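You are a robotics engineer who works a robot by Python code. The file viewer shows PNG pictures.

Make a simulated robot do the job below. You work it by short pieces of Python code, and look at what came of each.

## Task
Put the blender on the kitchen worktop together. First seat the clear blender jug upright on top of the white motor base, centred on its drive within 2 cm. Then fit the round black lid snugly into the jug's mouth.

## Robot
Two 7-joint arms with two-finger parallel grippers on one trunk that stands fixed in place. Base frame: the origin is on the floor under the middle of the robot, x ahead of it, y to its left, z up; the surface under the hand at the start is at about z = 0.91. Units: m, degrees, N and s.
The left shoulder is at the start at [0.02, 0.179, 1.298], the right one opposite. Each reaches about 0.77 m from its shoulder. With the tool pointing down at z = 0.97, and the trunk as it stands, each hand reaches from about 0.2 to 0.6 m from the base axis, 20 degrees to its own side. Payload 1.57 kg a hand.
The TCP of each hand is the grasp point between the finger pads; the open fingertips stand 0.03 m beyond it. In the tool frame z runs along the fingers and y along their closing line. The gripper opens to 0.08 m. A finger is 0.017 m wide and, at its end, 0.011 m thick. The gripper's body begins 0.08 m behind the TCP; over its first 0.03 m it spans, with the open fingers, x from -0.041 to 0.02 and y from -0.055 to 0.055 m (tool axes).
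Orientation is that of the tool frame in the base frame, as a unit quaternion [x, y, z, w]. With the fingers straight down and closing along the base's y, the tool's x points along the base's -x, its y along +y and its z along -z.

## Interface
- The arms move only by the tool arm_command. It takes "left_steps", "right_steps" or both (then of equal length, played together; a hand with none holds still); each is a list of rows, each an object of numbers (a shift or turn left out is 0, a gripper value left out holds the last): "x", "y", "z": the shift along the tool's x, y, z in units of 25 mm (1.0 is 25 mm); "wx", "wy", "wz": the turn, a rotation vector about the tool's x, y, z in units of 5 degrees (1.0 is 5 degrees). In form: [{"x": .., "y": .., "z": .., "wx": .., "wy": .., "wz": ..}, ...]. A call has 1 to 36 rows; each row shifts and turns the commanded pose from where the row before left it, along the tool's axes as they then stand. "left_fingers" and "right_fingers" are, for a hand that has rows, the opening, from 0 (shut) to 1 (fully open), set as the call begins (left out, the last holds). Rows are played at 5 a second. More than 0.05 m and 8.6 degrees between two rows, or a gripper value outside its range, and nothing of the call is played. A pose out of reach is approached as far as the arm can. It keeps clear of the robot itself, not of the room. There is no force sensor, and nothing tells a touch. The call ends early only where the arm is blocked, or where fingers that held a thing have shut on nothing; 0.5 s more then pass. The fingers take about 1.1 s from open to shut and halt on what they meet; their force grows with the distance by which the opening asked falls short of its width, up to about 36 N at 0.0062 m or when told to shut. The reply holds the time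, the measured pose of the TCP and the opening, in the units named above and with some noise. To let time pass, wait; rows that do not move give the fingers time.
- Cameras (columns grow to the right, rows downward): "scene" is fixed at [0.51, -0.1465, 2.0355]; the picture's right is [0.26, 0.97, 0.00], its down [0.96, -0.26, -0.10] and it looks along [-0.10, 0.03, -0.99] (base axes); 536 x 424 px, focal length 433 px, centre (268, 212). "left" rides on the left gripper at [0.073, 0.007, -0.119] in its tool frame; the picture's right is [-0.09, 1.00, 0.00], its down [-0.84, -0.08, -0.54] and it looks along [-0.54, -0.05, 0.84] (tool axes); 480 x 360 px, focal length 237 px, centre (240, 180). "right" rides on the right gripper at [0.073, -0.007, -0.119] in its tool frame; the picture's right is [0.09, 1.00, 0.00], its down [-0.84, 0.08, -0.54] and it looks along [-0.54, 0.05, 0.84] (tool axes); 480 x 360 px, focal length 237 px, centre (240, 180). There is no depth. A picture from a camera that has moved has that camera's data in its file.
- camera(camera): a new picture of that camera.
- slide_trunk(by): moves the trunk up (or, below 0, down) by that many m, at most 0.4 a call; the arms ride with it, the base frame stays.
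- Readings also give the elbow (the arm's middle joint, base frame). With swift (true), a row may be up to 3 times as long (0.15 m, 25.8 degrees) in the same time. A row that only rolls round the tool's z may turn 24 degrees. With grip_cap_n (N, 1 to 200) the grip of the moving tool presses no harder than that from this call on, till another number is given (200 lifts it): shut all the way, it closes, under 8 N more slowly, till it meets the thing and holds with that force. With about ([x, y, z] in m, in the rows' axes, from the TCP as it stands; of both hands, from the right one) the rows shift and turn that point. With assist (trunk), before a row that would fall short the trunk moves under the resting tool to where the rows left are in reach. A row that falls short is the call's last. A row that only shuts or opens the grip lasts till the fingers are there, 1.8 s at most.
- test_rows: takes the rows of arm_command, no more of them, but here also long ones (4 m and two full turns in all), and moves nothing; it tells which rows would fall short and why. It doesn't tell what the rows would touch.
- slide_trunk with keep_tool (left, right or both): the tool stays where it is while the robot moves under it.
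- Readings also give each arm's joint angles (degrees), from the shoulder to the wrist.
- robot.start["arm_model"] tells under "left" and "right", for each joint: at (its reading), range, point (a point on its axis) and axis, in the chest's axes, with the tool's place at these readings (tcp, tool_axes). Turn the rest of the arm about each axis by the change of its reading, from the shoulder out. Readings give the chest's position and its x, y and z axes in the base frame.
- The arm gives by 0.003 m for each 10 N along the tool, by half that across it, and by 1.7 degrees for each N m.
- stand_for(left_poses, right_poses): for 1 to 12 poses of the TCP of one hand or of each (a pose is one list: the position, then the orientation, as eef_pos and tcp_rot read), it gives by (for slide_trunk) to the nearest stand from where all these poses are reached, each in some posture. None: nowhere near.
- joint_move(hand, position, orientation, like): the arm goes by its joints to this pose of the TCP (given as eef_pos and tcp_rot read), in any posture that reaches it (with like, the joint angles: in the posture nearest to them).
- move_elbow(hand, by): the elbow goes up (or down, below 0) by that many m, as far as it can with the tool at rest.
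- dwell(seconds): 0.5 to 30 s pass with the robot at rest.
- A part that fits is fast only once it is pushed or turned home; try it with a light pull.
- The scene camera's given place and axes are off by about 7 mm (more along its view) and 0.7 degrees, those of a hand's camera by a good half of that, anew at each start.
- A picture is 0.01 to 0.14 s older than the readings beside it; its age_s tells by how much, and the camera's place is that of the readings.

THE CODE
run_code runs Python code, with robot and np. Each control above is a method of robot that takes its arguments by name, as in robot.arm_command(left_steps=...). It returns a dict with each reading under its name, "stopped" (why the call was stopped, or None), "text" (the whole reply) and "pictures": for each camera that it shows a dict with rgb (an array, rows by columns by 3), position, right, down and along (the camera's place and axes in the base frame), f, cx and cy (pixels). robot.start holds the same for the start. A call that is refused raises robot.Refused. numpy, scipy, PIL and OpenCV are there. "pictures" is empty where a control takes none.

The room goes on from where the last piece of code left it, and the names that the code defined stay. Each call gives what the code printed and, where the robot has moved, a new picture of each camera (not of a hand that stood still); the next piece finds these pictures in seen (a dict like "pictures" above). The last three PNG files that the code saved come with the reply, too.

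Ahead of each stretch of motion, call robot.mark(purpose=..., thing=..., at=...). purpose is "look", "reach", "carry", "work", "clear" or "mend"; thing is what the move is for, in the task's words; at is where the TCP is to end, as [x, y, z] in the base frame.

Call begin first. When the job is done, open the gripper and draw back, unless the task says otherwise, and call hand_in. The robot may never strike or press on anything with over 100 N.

Request:
begin()

```text
The code runs in /workdir/runs/start0.
clock: 0.0
left_eef_pos: [0.3382, 0.016, 1.3766]
left_tcp_rot: [0.0, 1.0, 0.0, 0.0]
left_opening: 0.0802
left_joint angles: [122.9, 17.5, -76.2, 82.2, 120.9, -115.2, 75.7]
left_elbow: [0.2585, 0.2404, 1.4575]
right_eef_pos: [0.3435, -0.3093, 1.3481]
right_tcp_rot: [0.0, 1.0, 0.001, 0.0]
right_opening: 0.0799
right_joint angles: [-12.3, 134.3, 28.4, 90.2, 133.6, -98.2, 19.7]
right_elbow: [0.0892, -0.3783, 1.5002]
trunk travel left (down, up): [-0.351, 0.219]
chest position: [0.0004, 0.0007, 1.2971]
chest axes: [[1.0, 0.0, 0.0], [0.0, 1.0, 0.0], [0.0, 0.0, 1.0]]
at 0 s; pictures: scene, right, left
```

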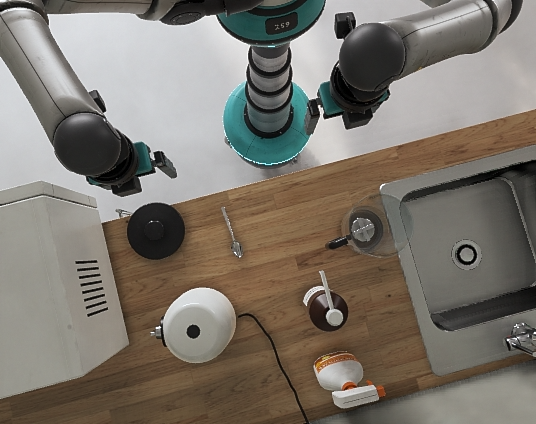

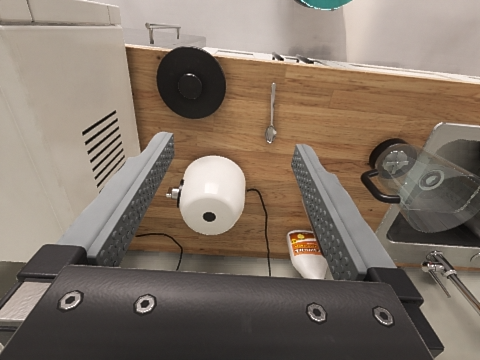

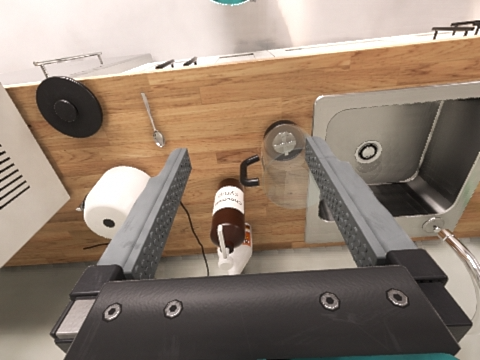

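```python
from PIL import Image
import cv2, pprint
S=robot.start
print(S.keys())
for k,p in S['pictures'].items():
    print(k,{a:b for a,b in p.items() if a!='rgb'})
    im=Image.fromarray(p['rgb']); im.resize((im.width*3,im.height*3),Image.LANCZOS).save(f'{k}0.png')
pprint.pprint(S['arm_model'])
```

```text
dict_keys(['stopped', 'text', 'clock', 'left_eef_pos', 'left_tcp_rot', 'left_opening', 'left_joint angles', 'left_elbow', 'right_eef_pos', 'right_tcp_rot', 'right_opening', 'right_joint angles', 'right_elbow', 'trunk travel left (down, up)', 'chest position', 'chest axes', 'pictures', 'arm_model'])
scene {'position': array([ 0.51  , -0.1465,  2.0355]), 'right': array([0.2593, 0.9658, 0.    ]), 'down': array([ 0.9608, -0.2579, -0.1015]), 'along': array([-0.098 ,  0.0263, -0.9948]), 'f': 433.0, 'cx': 268.0, 'cy': 212.0, 'age_s': 0.111}
right {'position': array([ 0.2703, -0.3154,  1.4682]), 'right': array([-0.0914,  0.9958, -0.0019]), 'down': array([0.8369, 0.0779, 0.5418]), 'along': array([ 0.5396,  0.0479, -0.8406]), 'f': 236.7, 'cx': 240.0, 'cy': 180.0, 'age_s': 0.1}
left {'position': array([0.2654, 0.0249, 1.495 ]), 'right': array([9.100e-02, 9.958e-01, 3.000e-04]), 'down': array([ 0.8377, -0.0767,  0.5408]), 'along': array([ 0.5385, -0.0488, -0.8412]), 'f': 236.7, 'cx': 240.0, 'cy': 180.0, 'age_s': 0.103}
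{'left': {'at': [122.9, 17.46, -76.25, 82.16, 120.91, -115.17, 75.69],
          'axis': [[0.0, -1.0, 0.0],
                   [-0.5431, 0.0, 0.8397],
                   [-0.801, -0.3001, -0.5181],
                   [0.5874, -0.2267, -0.7768],
                   [-0.2238, 0.877, -0.4252],
                   [-0.969, -0.247, 0.0005],
                   [0.0005, 0.0, 1.0]],
          'point': [[0.02, 0.1132, 0.0],
                    [0.02, 0.1792, 0.0],
                    [0.09, 0.2054, 0.0453],
                    [0.2565, 0.2404, 0.161],
                    [0.2978, 0.1769, 0.2107],
                    [0.3387, 0.0166, 0.2884],
                    [0.3387, 0.0166, 0.2334]],
          'range': [[-66.0, 170.0],
                    [-23.0, 147.0],
                    [-147.0, 147.0],
                    [2.0, 144.0],
                    [-164.0, 164.0],
                    [-115.0, 115.0],
                    [-172.0, 172.0]],
          'slides': [False, False, False, False, False, False, False],
          'tcp': [0.3386, 0.0166, 0.0784],
          'tool_axes': [[-1.0, 0.0002, 0.0005],
                        [0.0002, 1.0, 0.0],
                        [-0.0005, 0.0, -1.0]]},
 'right': {'at': [-12.3, 134.28, 28.39, 90.16, 133.58, -98.21, 19.74],
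           'axis': [[0.0, -1.0, 0.0],
                    [-0.977, 0.0, 0.2131],
                    [0.1488, -0.7159, 0.6821],
                    [-0.3303, 0.6142, 0.7167],
                    [0.9317, 0.3339, 0.1432],
                    [0.3373, -0.9414, 0.0003],
                    [0.0004, -0.0002, -1.0]],
           'point': [[0.02, -0.1132, 0.0],
                     [0.02, -0.1792, 0.0],
                     [0.033, -0.2418, 0.0596],
                     [0.0897, -0.3783, 0.2027],
                     [0.1741, -0.3698, 0.2344],
                     [0.3444, -0.3088, 0.2606],
                     [0.3445, -0.3088, 0.2056]],
           'range': [[-66.0, 170.0],
                     [-23.0, 147.0],
                     [-147.0, 147.0],
                     [2.0, 144.0],
                     [-164.0, 164.0],
                     [-115.0, 115.0],
                     [-172.0, 172.0]],
           'slides': [False, False, False, False, False, False, False],
           'tcp': [0.3445, -0.3088, 0.0506],
           'tool_axes': [[-1.0, 0.0005, -0.0004],
                         [0.0005, 1.0, -0.0002],
                         [0.0004, -0.0002, -1.0]]}}
at 0 s; pictures: scene0.png, right0.png, left0.png
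```

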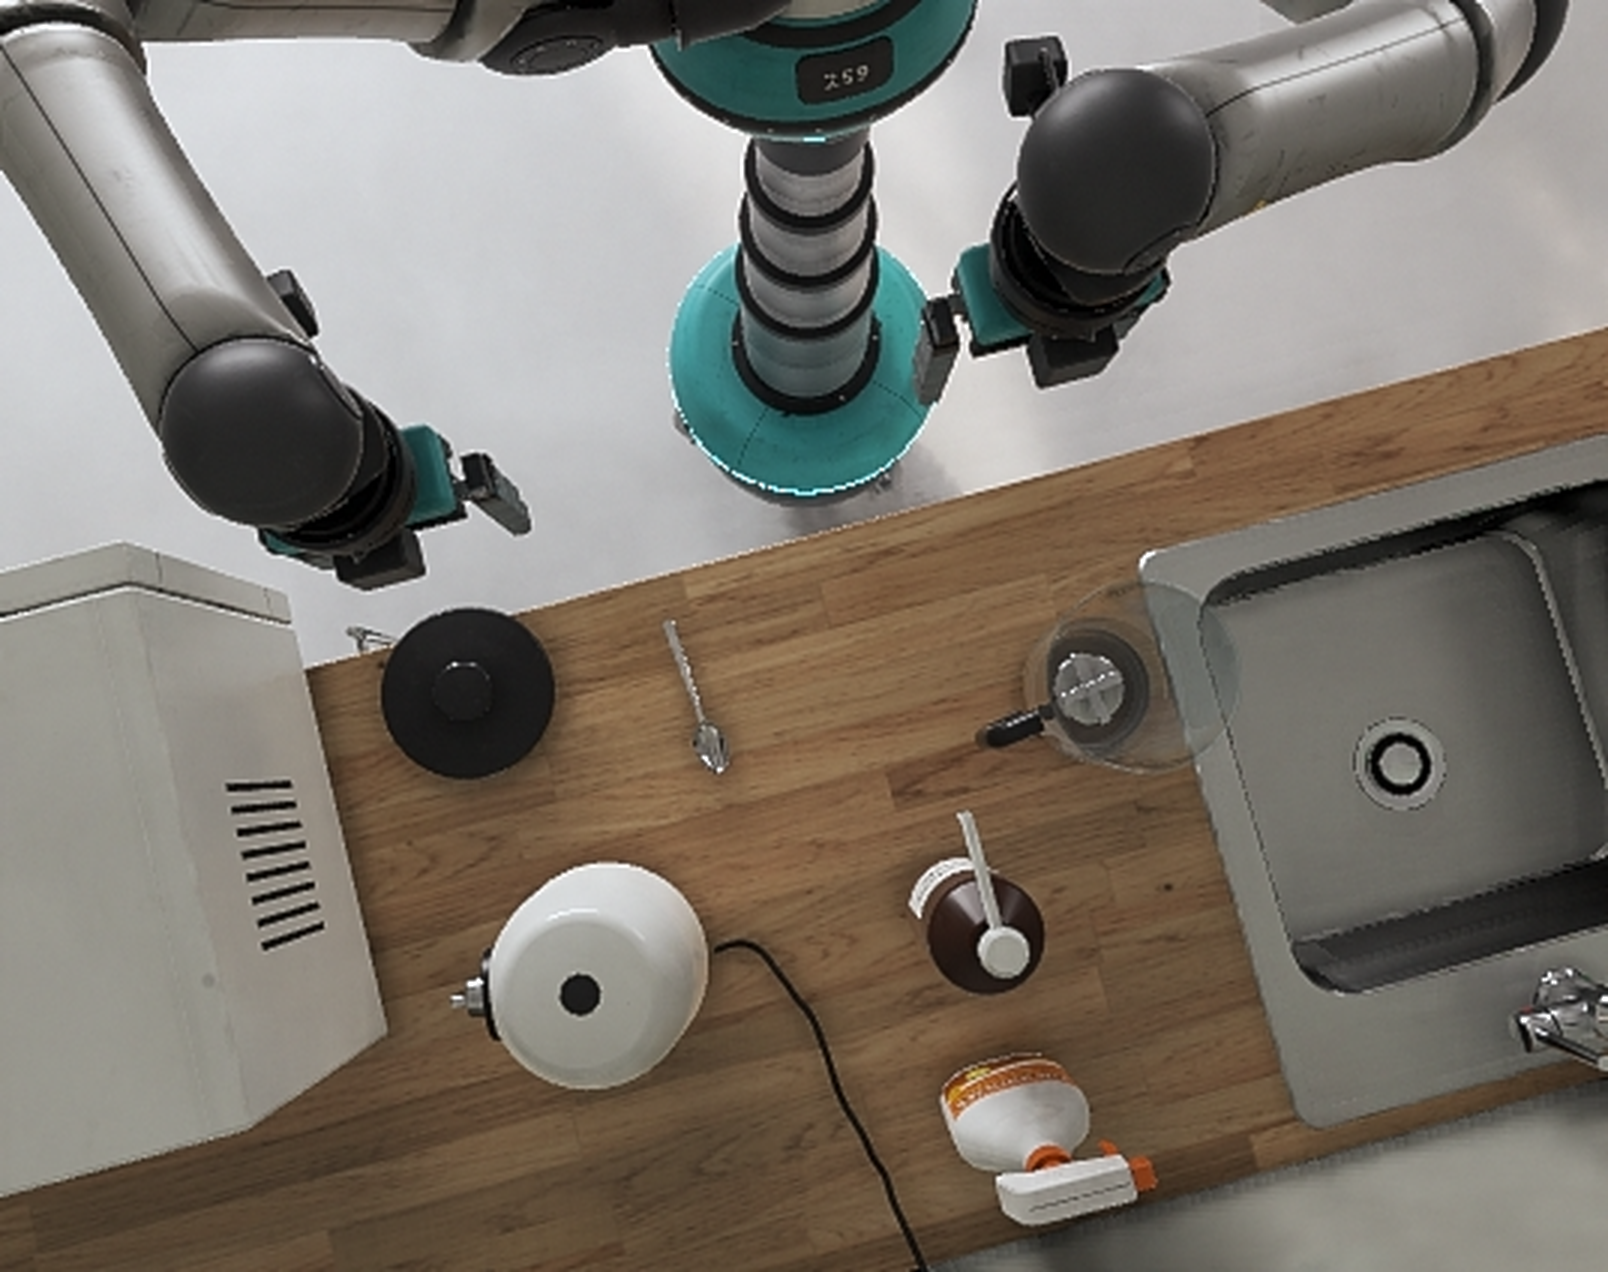

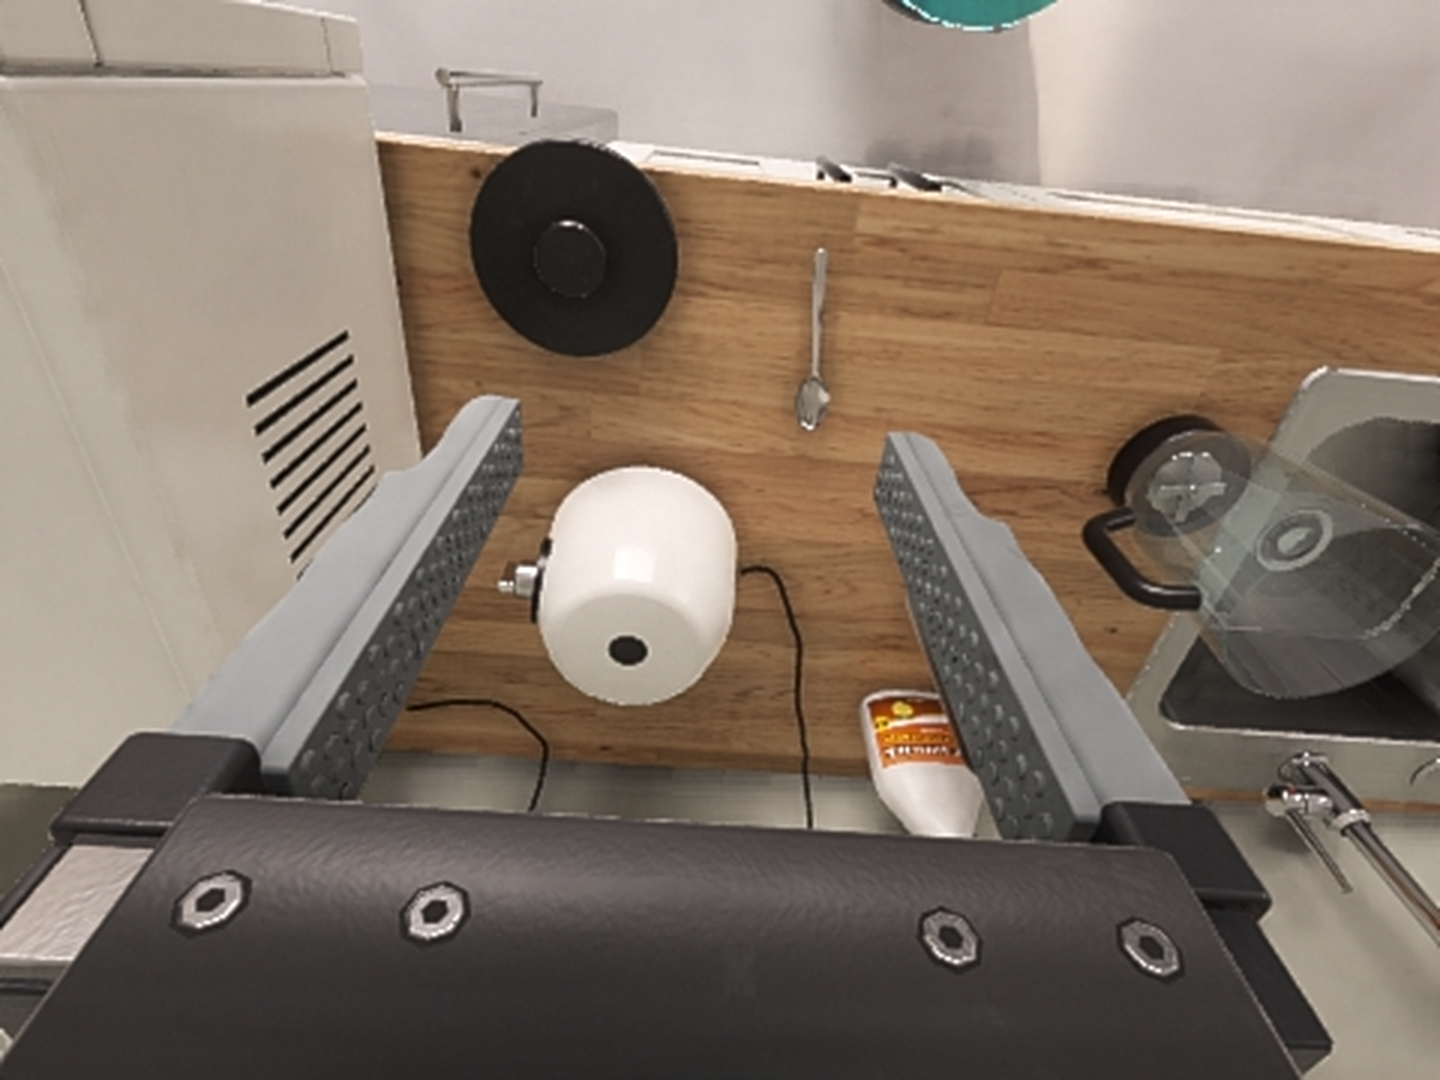

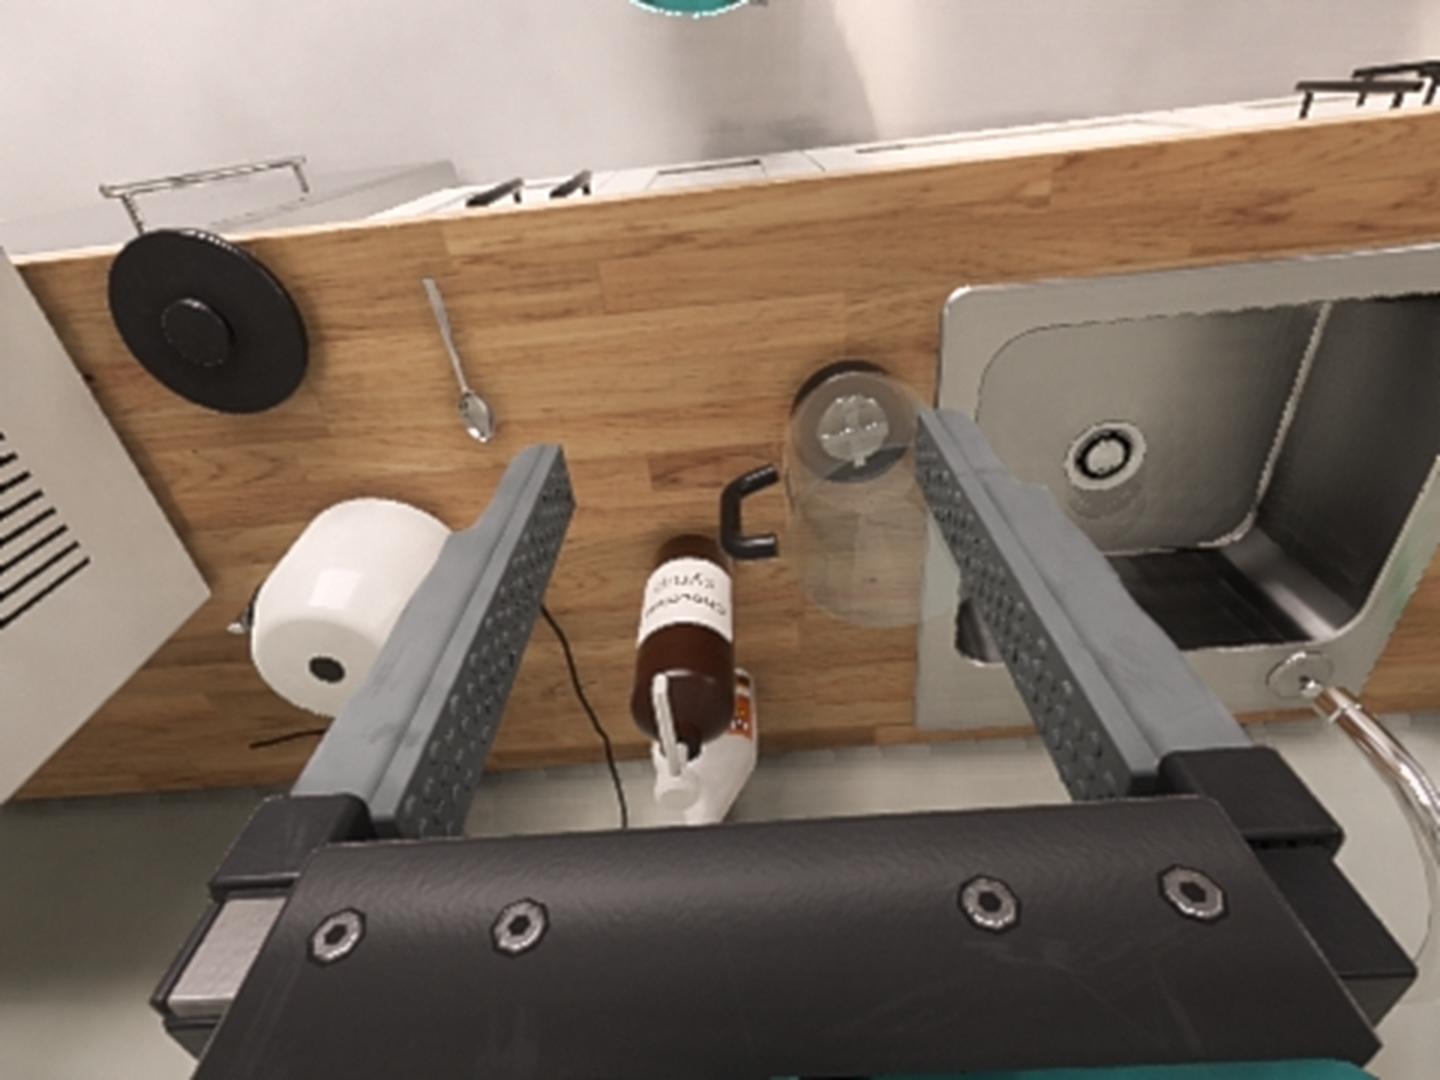

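```python
from scipy.spatial.transform import Rotation as Rot
from scipy.optimize import least_squares
def grab(cam,n=6):
    ps=[robot.camera(camera=cam)['pictures'][cam] for _ in range(n)]
    p=dict(ps[-1]); p['rgb']=np.mean([q['rgb'].astype(float) for q in ps],0).astype(np.uint8)
    for k in ['position','right','down','along']:
        p[k]=np.mean([np.array(q[k]) for q in ps],0)
    return p
def ray(p,u,v):
    d=np.array(p['along'])+np.array(p['right'])*(u-p['cx'])/p['f']+np.array(p['down'])*(v-p['cy'])/p['f']
    return np.array(p['position']),d/np.linalg.norm(d)
def onz(p,u,v,z):
    o,d=ray(p,u,v); return o+d*(z-o[2])/d[2]
def proj(p,X):
    X=np.atleast_2d(X)-np.array(p['position'])
    w=X@np.array(p['along'])
    return np.stack([p['cx']+p['f']*(X@np.array(p['right']))/w,p['cy']+p['f']*(X@np.array(p['down']))/w],1)
def tri(obs):
    A=np.zeros((3,3));b=np.zeros(3)
    for p,u,v in obs:
        o,d=ray(p,u,v);M=np.eye(3)-np.outer(d,d);A+=M;b+=M@o
    X=np.linalg.solve(A,b)
    return X,[np.round(proj(p,X)[0]-[u,v],1) for p,u,v in obs]
def crop(p,box,s,name,pts=None,gamma=1.0,grid=True,stretch=False):
    x0,y0,x1,y1=box
    a=p['rgb'][y0:y1,x0:x1].astype(float)
    if stretch:
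        lo,hi=np.percentile(a,[0.5,99.5]); a=np.clip((a-lo)/(hi-lo),0,1)*255
    a=(255*(a/255)**gamma).astype(np.uint8)
    a=cv2.resize(a,None,fx=s,fy=s,interpolation=cv2.INTER_CUBIC).copy()
    if grid:
        for x in range((x0+9)//10*10,x1,10):
            cv2.line(a,(int((x-x0)*s),0),(int((x-x0)*s),8),(255,255,0),1); cv2.putText(a,str(x),(int((x-x0)*s)-12,20),0,0.4,(255,255,0),1)
        for y in range((y0+9)//10*10,y1,10):
            cv2.line(a,(0,int((y-y0)*s)),(8,int((y-y0)*s)),(255,255,0),1); cv2.putText(a,str(y),(10,int((y-y0)*s)+4),0,0.4,(255,255,0),1)
    if pts is not None:
        for P,c in pts:
            for u,v in proj(p,P):
                cv2.circle(a,(int(round((u-x0)*s)),int(round((v-y0)*s))),1,c,-1)
    Image.fromarray(a).save(name)
P0={c:grab(c) for c in ['scene','left','right']}
for c in P0: print(c,{a:b for a,b in P0[c].items() if a!='rgb'})
crop(P0['scene'],(310,180,430,280),10,'a.png')
crop(P0['left'],(225,105,345,225),9,'b.png')
crop(P0['right'],(350,125,480,245),9,'c.png')
```

```text
scene {'position': array([ 0.51  , -0.1465,  2.0355]), 'right': array([0.2593, 0.9658, 0.    ]), 'down': array([ 0.9608, -0.2579, -0.1015]), 'along': array([-0.098 ,  0.0263, -0.9948]), 'f': 433.0, 'cx': 268.0, 'cy': 212.0, 'age_s': 0.111}
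left {'position': array([0.2654, 0.0249, 1.495 ]), 'right': array([9.100e-02, 9.958e-01, 3.000e-04]), 'down': array([ 0.8377, -0.0767,  0.5408]), 'along': array([ 0.5385, -0.0488, -0.8412]), 'f': 236.7, 'cx': 240.0, 'cy': 180.0, 'age_s': 0.103}
right {'position': array([ 0.2703, -0.3154,  1.4682]), 'right': array([-0.0914,  0.9958, -0.0019]), 'down': array([0.8369, 0.0779, 0.5418]), 'along': array([ 0.5396,  0.0479, -0.8406]), 'f': 236.7, 'cx': 240.0, 'cy': 180.0, 'age_s': 0.1}
at 0 s; pictures: a.png, b.png, c.png
```

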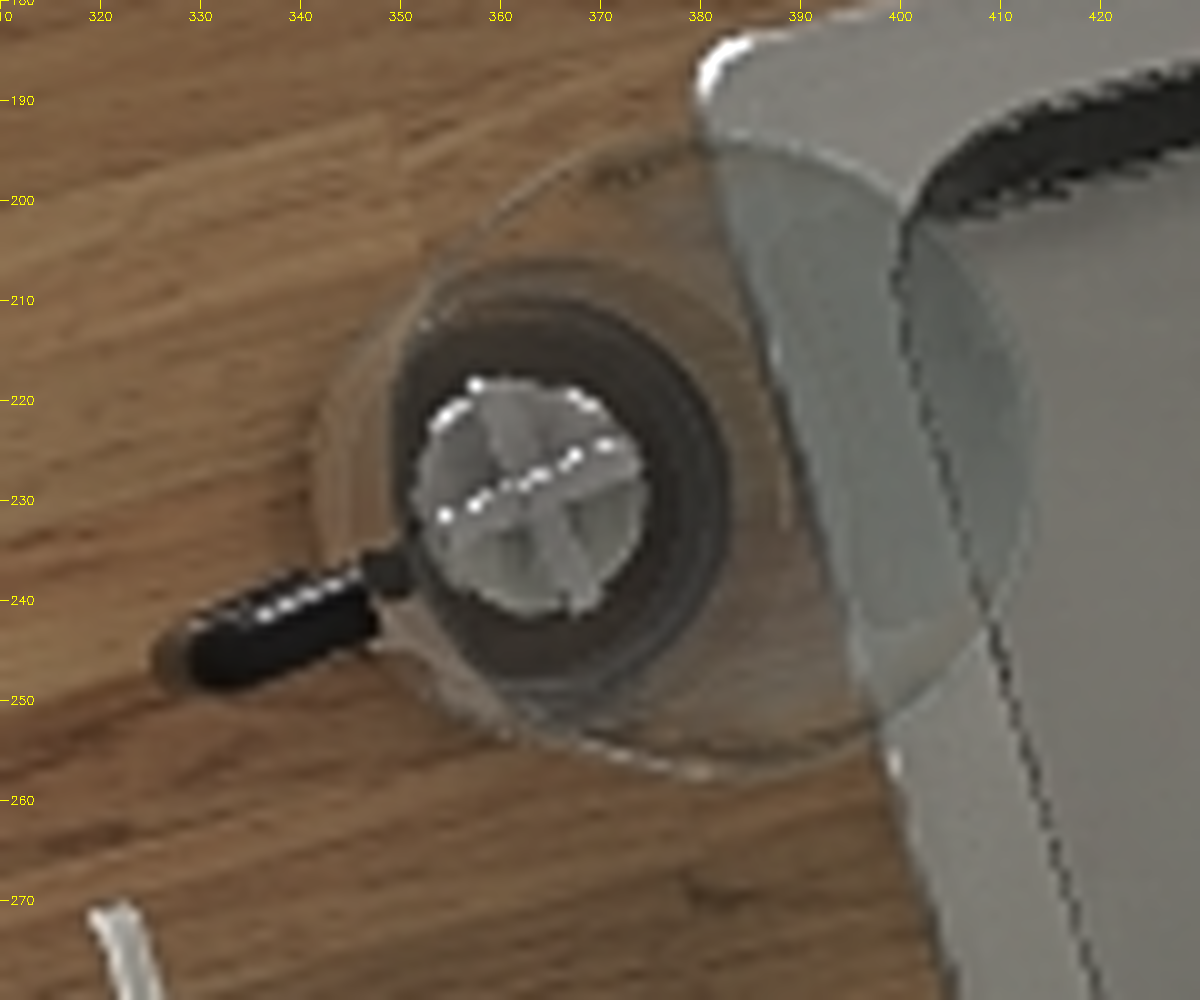

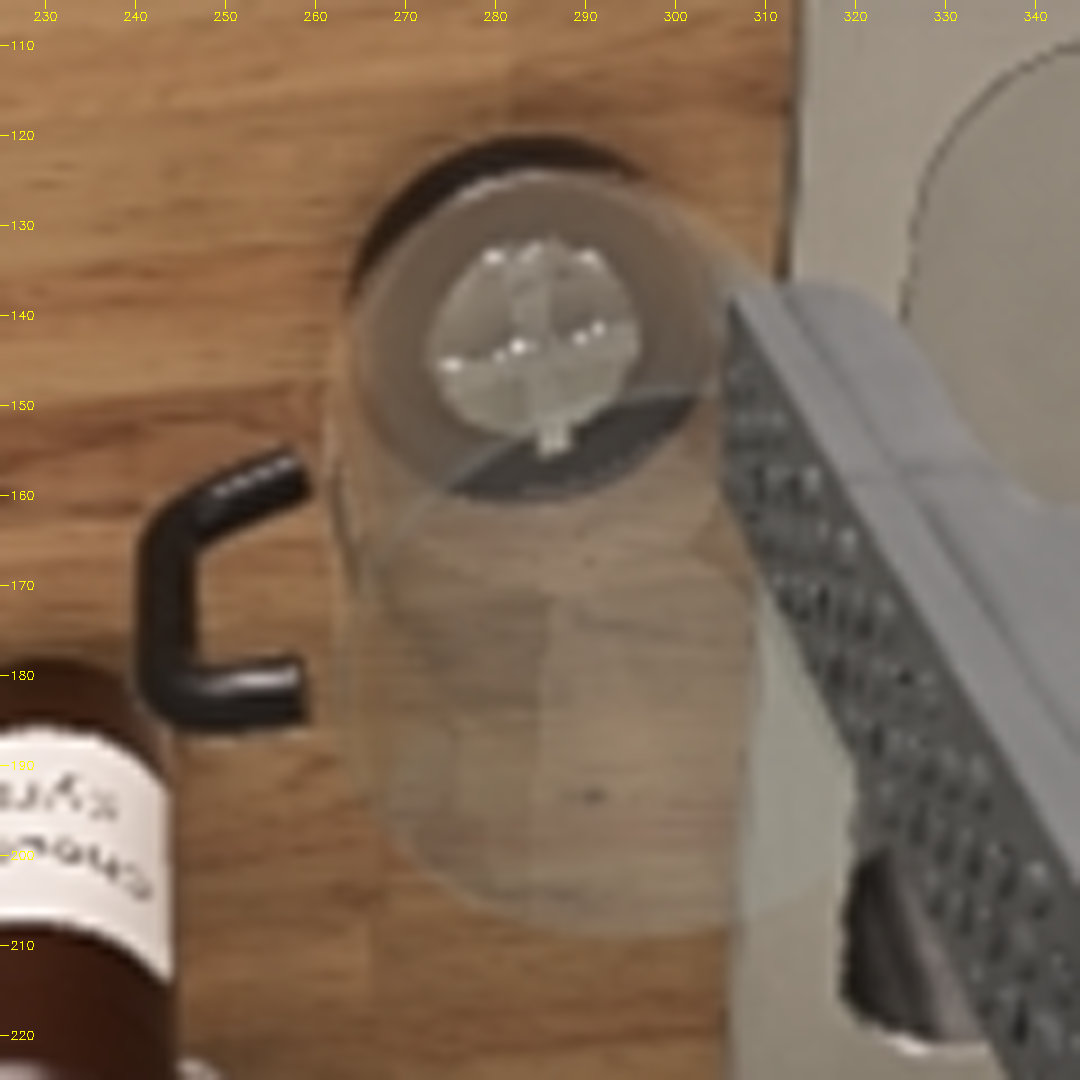

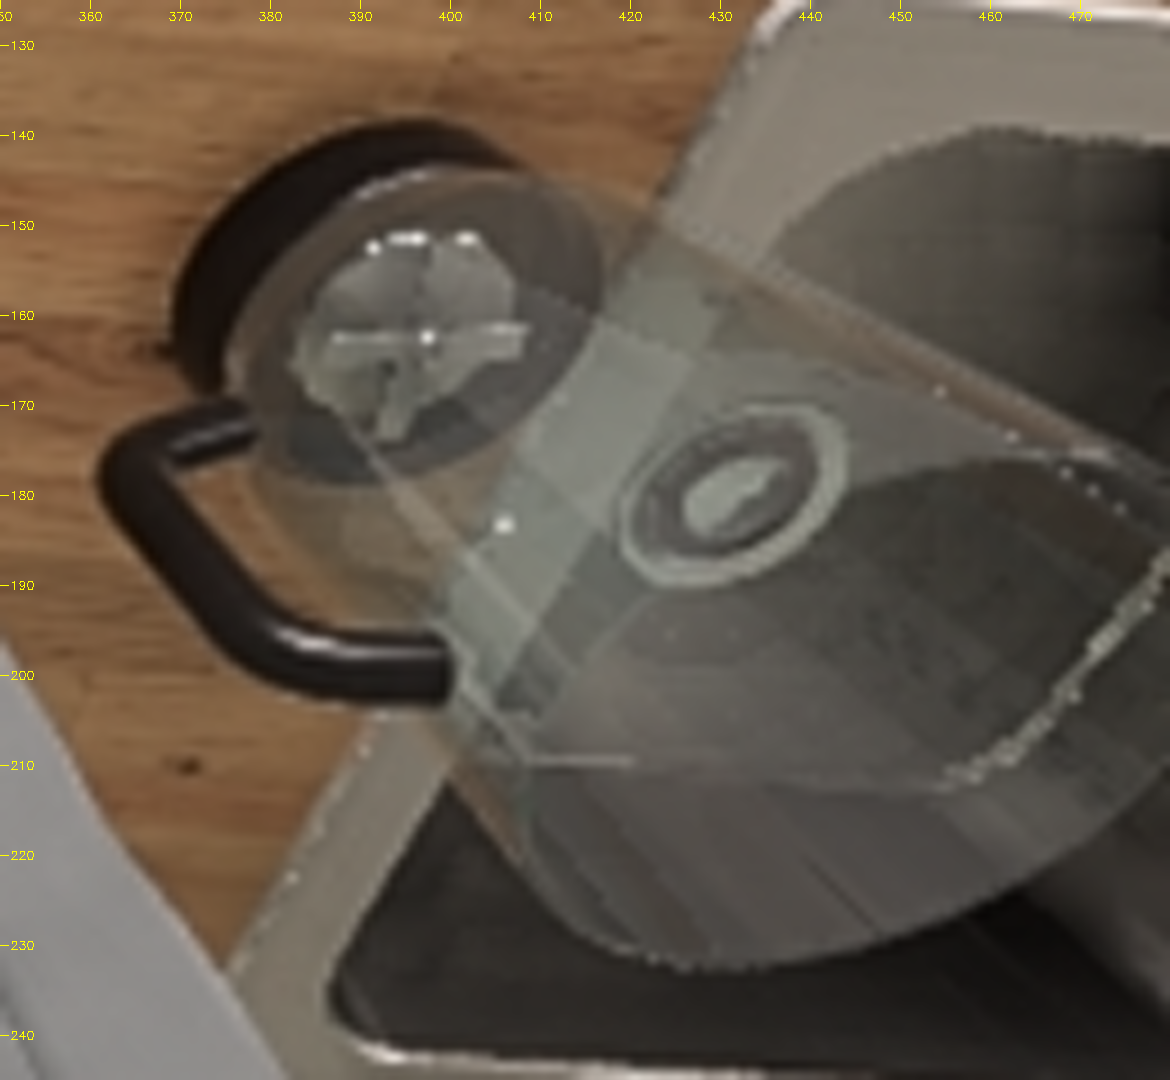

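```python
crop(P0['scene'],(110,190,260,370),7,'a.png',gamma=0.7)
crop(P0['left'],(25,65,185,250),7,'b.png',gamma=0.7)
crop(P0['right'],(145,35,295,245),6,'c.png',gamma=0.7)
```

```text
at 0 s; pictures: a.png, b.png, c.png
```

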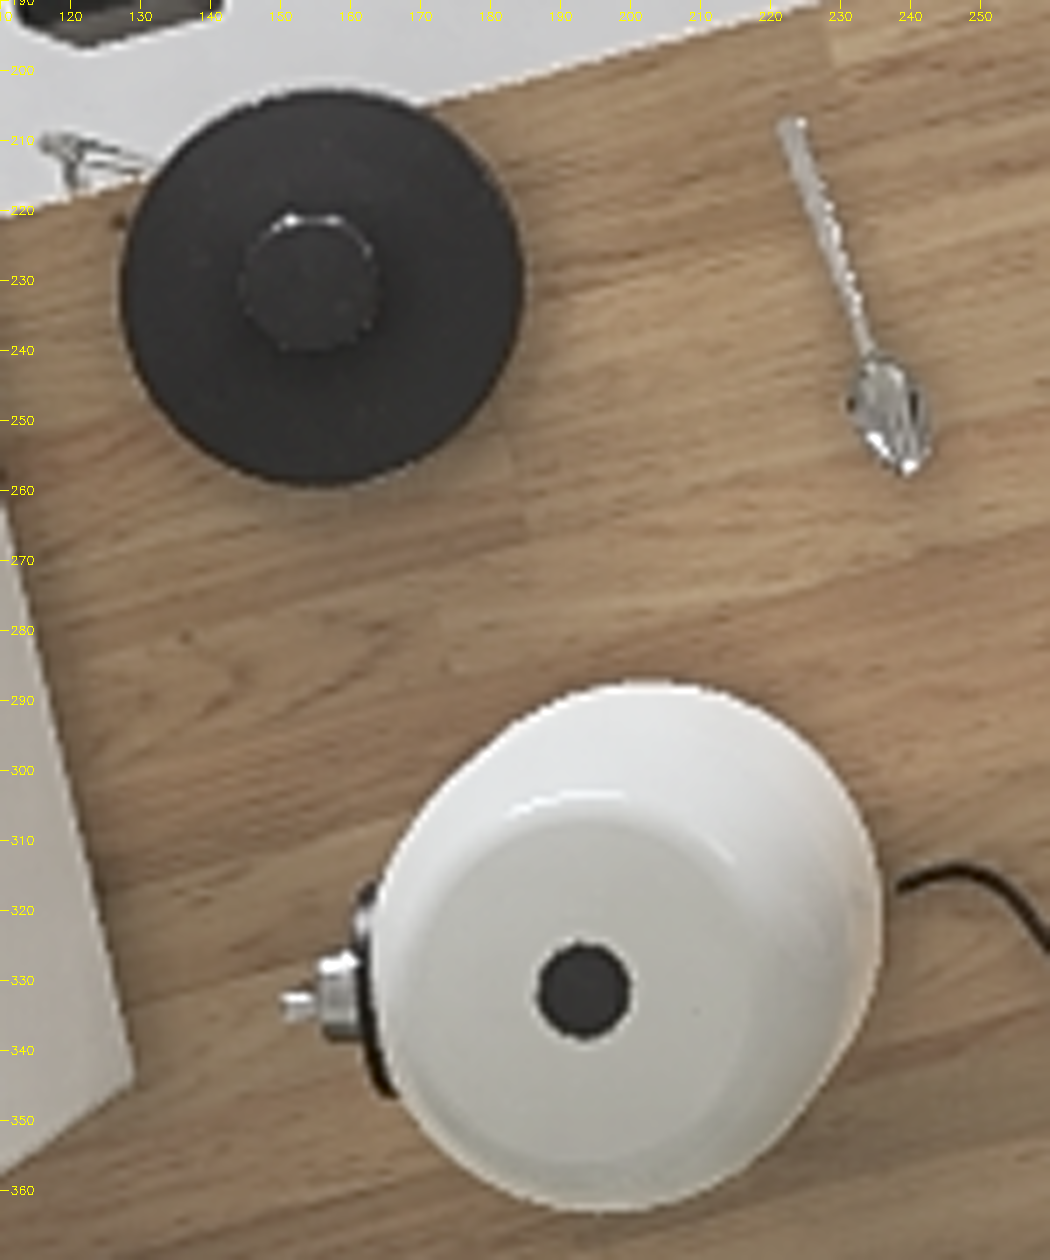

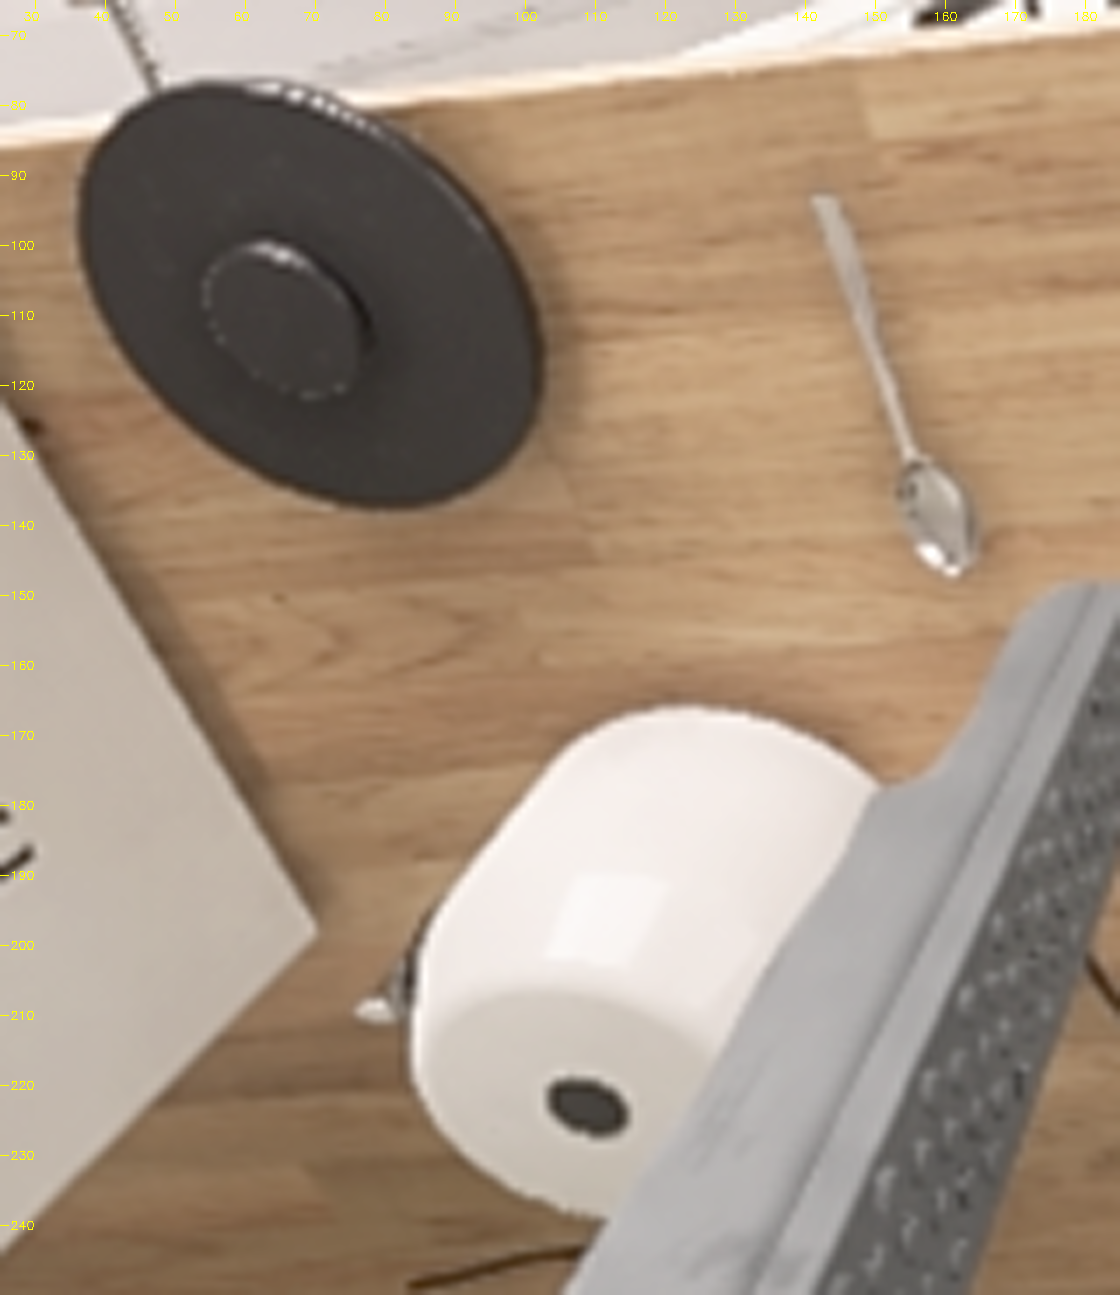

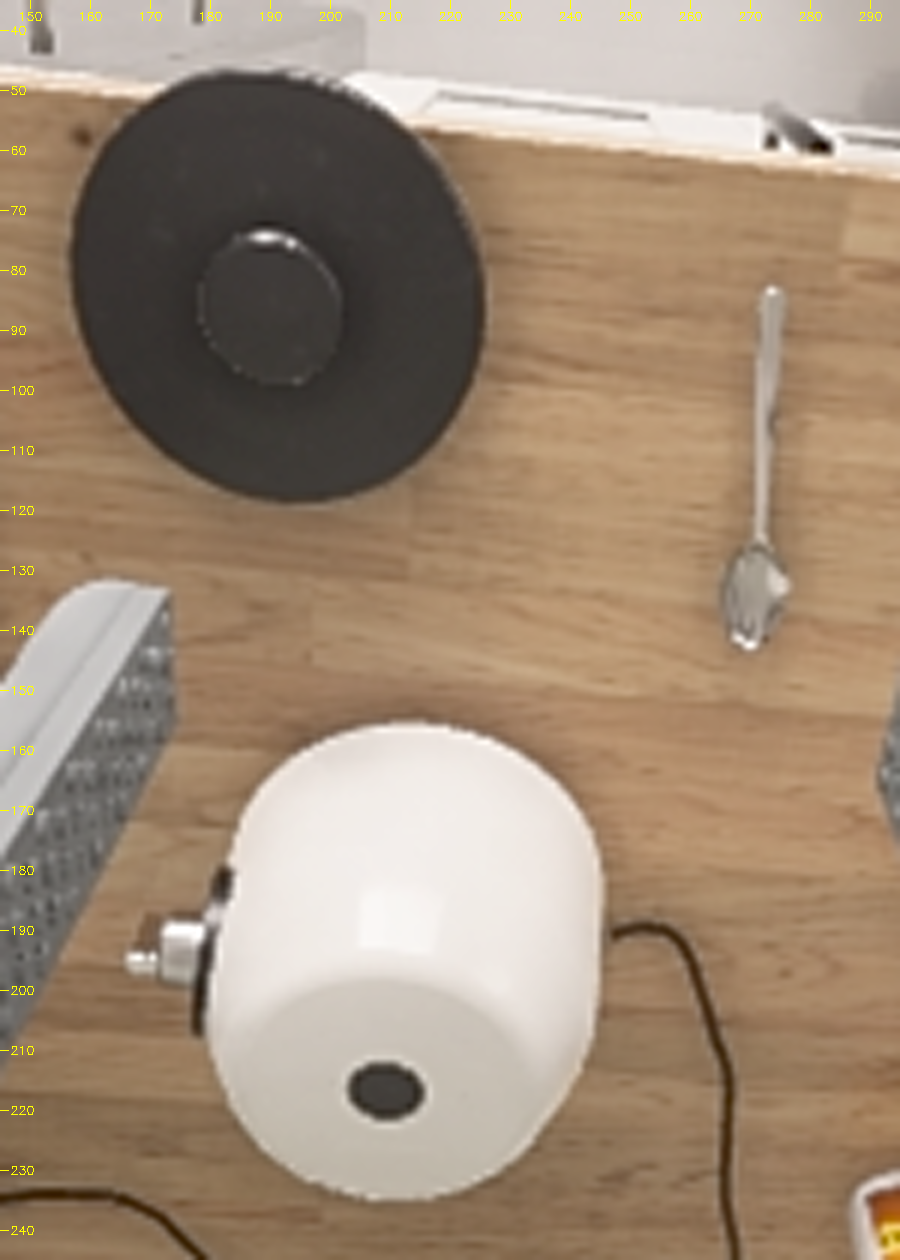

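```python
s,l,r=P0['scene'],P0['left'],P0['right']
ties={'drive':[(193.3,331.5),(108.9,223.1),(209.3,216.8)],
'knob':[(154.2,230.5),(65.3,110.8),(190.0,86.3)],
'spoontip':[(239.8,257.5),(161.3,147.3),(269.5,143.3)],
'spoonend':[(223,206.5),(142.5,92.7),(273.7,82.6)],
'knot':[(389.3,295.8),(291,193.3),(370.7,210)],
'knot2':[(136.4,281),(64.9,150.3),(159.3,127.7)],
}
for k,v in ties.items():
    print(k,*tri([(p,*uv) for p,uv in zip([s,l,r],v)]), 'LR',tri([(l,*v[1]),(r,*v[2])])[0])
def rect(p,z=0.91,x=(0.2,0.95),y=(-0.7,0.4),res=0.001):
    X,Y=np.meshgrid(np.arange(*x,res),np.arange(*y,res),indexing='ij')
    uv=proj(p,np.stack([X.ravel(),Y.ravel(),np.full(X.size,z)],1))-0.5
    return cv2.remap(p['rgb'],uv[:,0].reshape(X.shape).astype(np.float32),uv[:,1].reshape(X.shape).astype(np.float32),cv2.INTER_CUBIC)
for p,n in zip([s,l,r],'abc'): Image.fromarray(rect(p)).save(n+'.png')
```

```text
drive [ 0.63554885 -0.34595753  1.05916925] [array([2. , 3.6]), array([-5. , -1.4]), array([ 3., -1.])] LR [ 0.66129027 -0.35504794  1.0351701 ]
knob [ 0.38304002 -0.40692811  0.93899711] [array([1.5, 3.8]), array([-5.1, -3.3]), array([ 2.6, -0.5])] LR [ 0.3934091  -0.41699628  0.91421838]
spoontip [ 0.50404382 -0.21480826  0.92096056] [array([1.8, 3.4]), array([-3.8, -2.3]), array([ 2.5, -0.6])] LR [ 0.5195223  -0.2162665   0.89582846]
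spoonend [ 0.36514122 -0.22613613  0.9052217 ] [array([1.4, 4. ]), array([-4. , -3.7]), array([ 2.7, -0.5])] LR [ 0.37453338 -0.22841818  0.88240642]
knot [0.69519617 0.13024856 0.91223408] [array([2.1, 2.5]), array([-3.5, -1.1]), array([ 3.1, -0.6])] LR [0.72401805 0.14737096 0.87977095]
knot2 [ 0.49418798 -0.48880607  0.90622083] [array([1.7, 3.8]), array([-5.5, -2.4]), array([ 3. , -0.6])] LR [ 0.51451336 -0.50871899  0.86851883]
at 0 s; pictures: a.png, b.png, c.png
```

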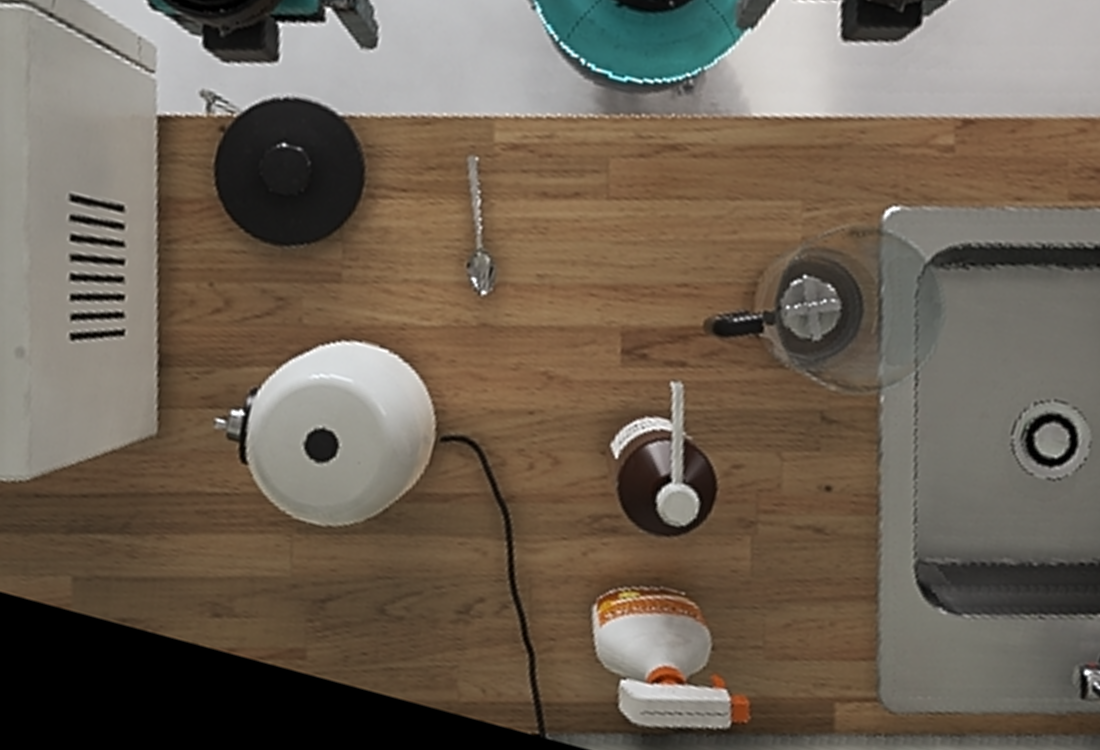

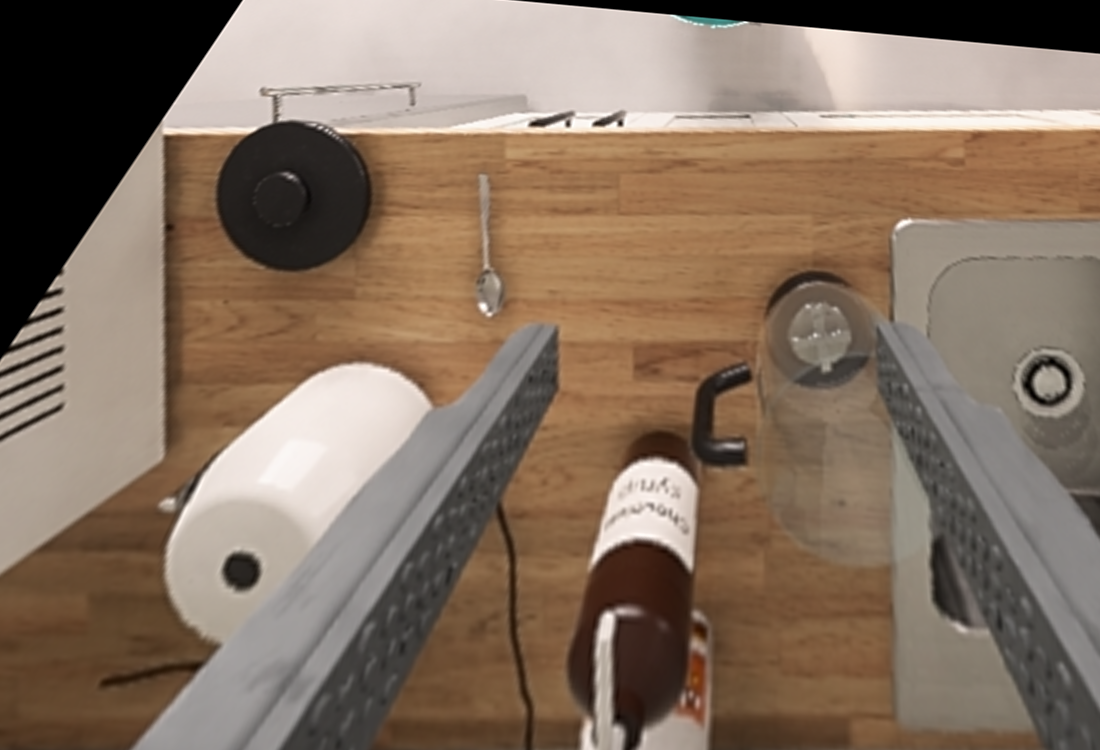

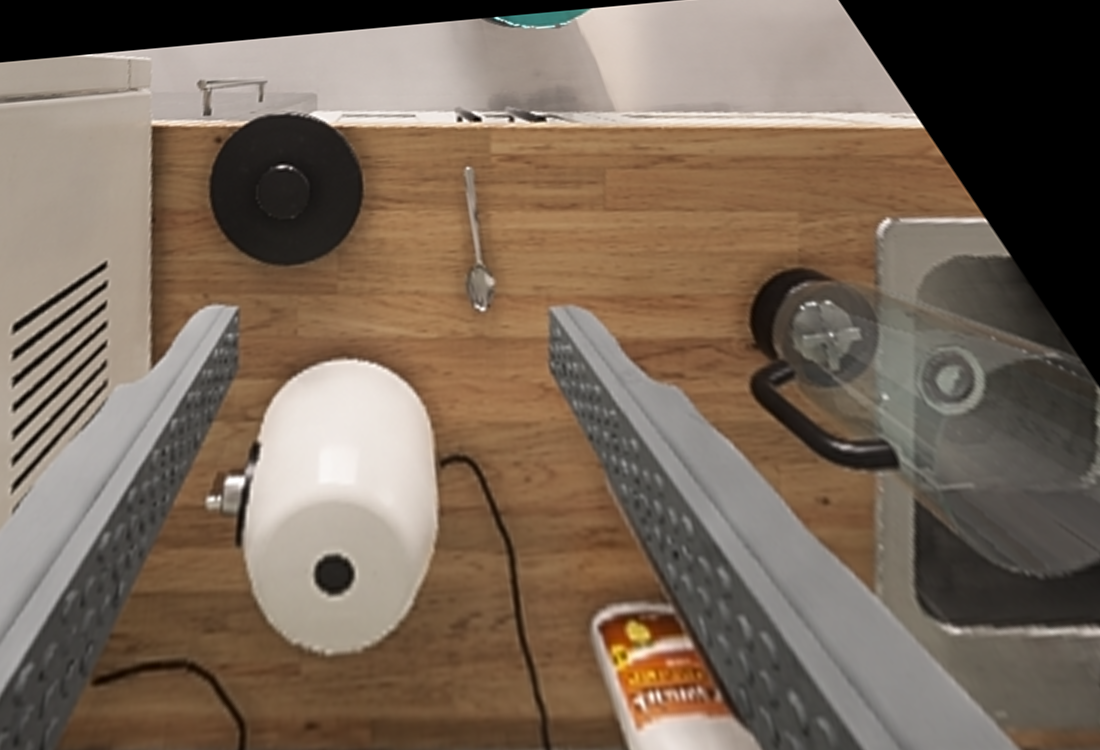

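```python
def mosaic(items,s,name,cols=2,**kw):
    ims=[]
    for p,box,*rest in items:
        crop(p,box,s,'_t.bmp',pts=rest[0] if rest else None,**kw); ims.append(np.array(Image.open('_t.bmp')))
    h=max(i.shape[0] for i in ims);w=max(i.shape[1] for i in ims)
    rows=(len(ims)+cols-1)//cols
    M=np.zeros((rows*h,cols*w,3),np.uint8)
    for k,i in enumerate(ims): M[k//cols*h:k//cols*h+i.shape[0],k%cols*w:k%cols*w+i.shape[1]]=i
    Image.fromarray(M).save(name)
def pose(R_,h): return np.array(R_[h+'_eef_pos']),Rot.from_quat(R_[h+'_tcp_rot'])
tips=np.array([[x,y,0.03] for y in(-0.04,0.04) for x in (-0.0085,0.0085)])
def tw(h,R_,X):
    p,R=pose(R_,h); return p+R.apply(X)
mosaic([(l,(150,130,210,190),[(tw('left',S,tips),(255,0,0))]),(l,(295,125,355,185),[(tw('left',S,tips),(255,0,0))]),
        (r,(125,120,185,180),[(tw('right',S,tips),(255,0,0))]),(r,(280,130,340,190),[(tw('right',S,tips),(255,0,0))])],10,'a.png')
mosaic([(s,(290,85,350,145),[(tw('left',S,tips),(255,0,0))]),(s,(130,135,190,195),[(tw('right',S,tips),(255,0,0))])],12,'b.png',gamma=0.7)
mosaic([(l,(60,240,480,360)),(r,(0,235,420,355))],4,'c.png',cols=1,gamma=0.7)
```

```text
at 0 s; pictures: a.png, b.png, c.png
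```

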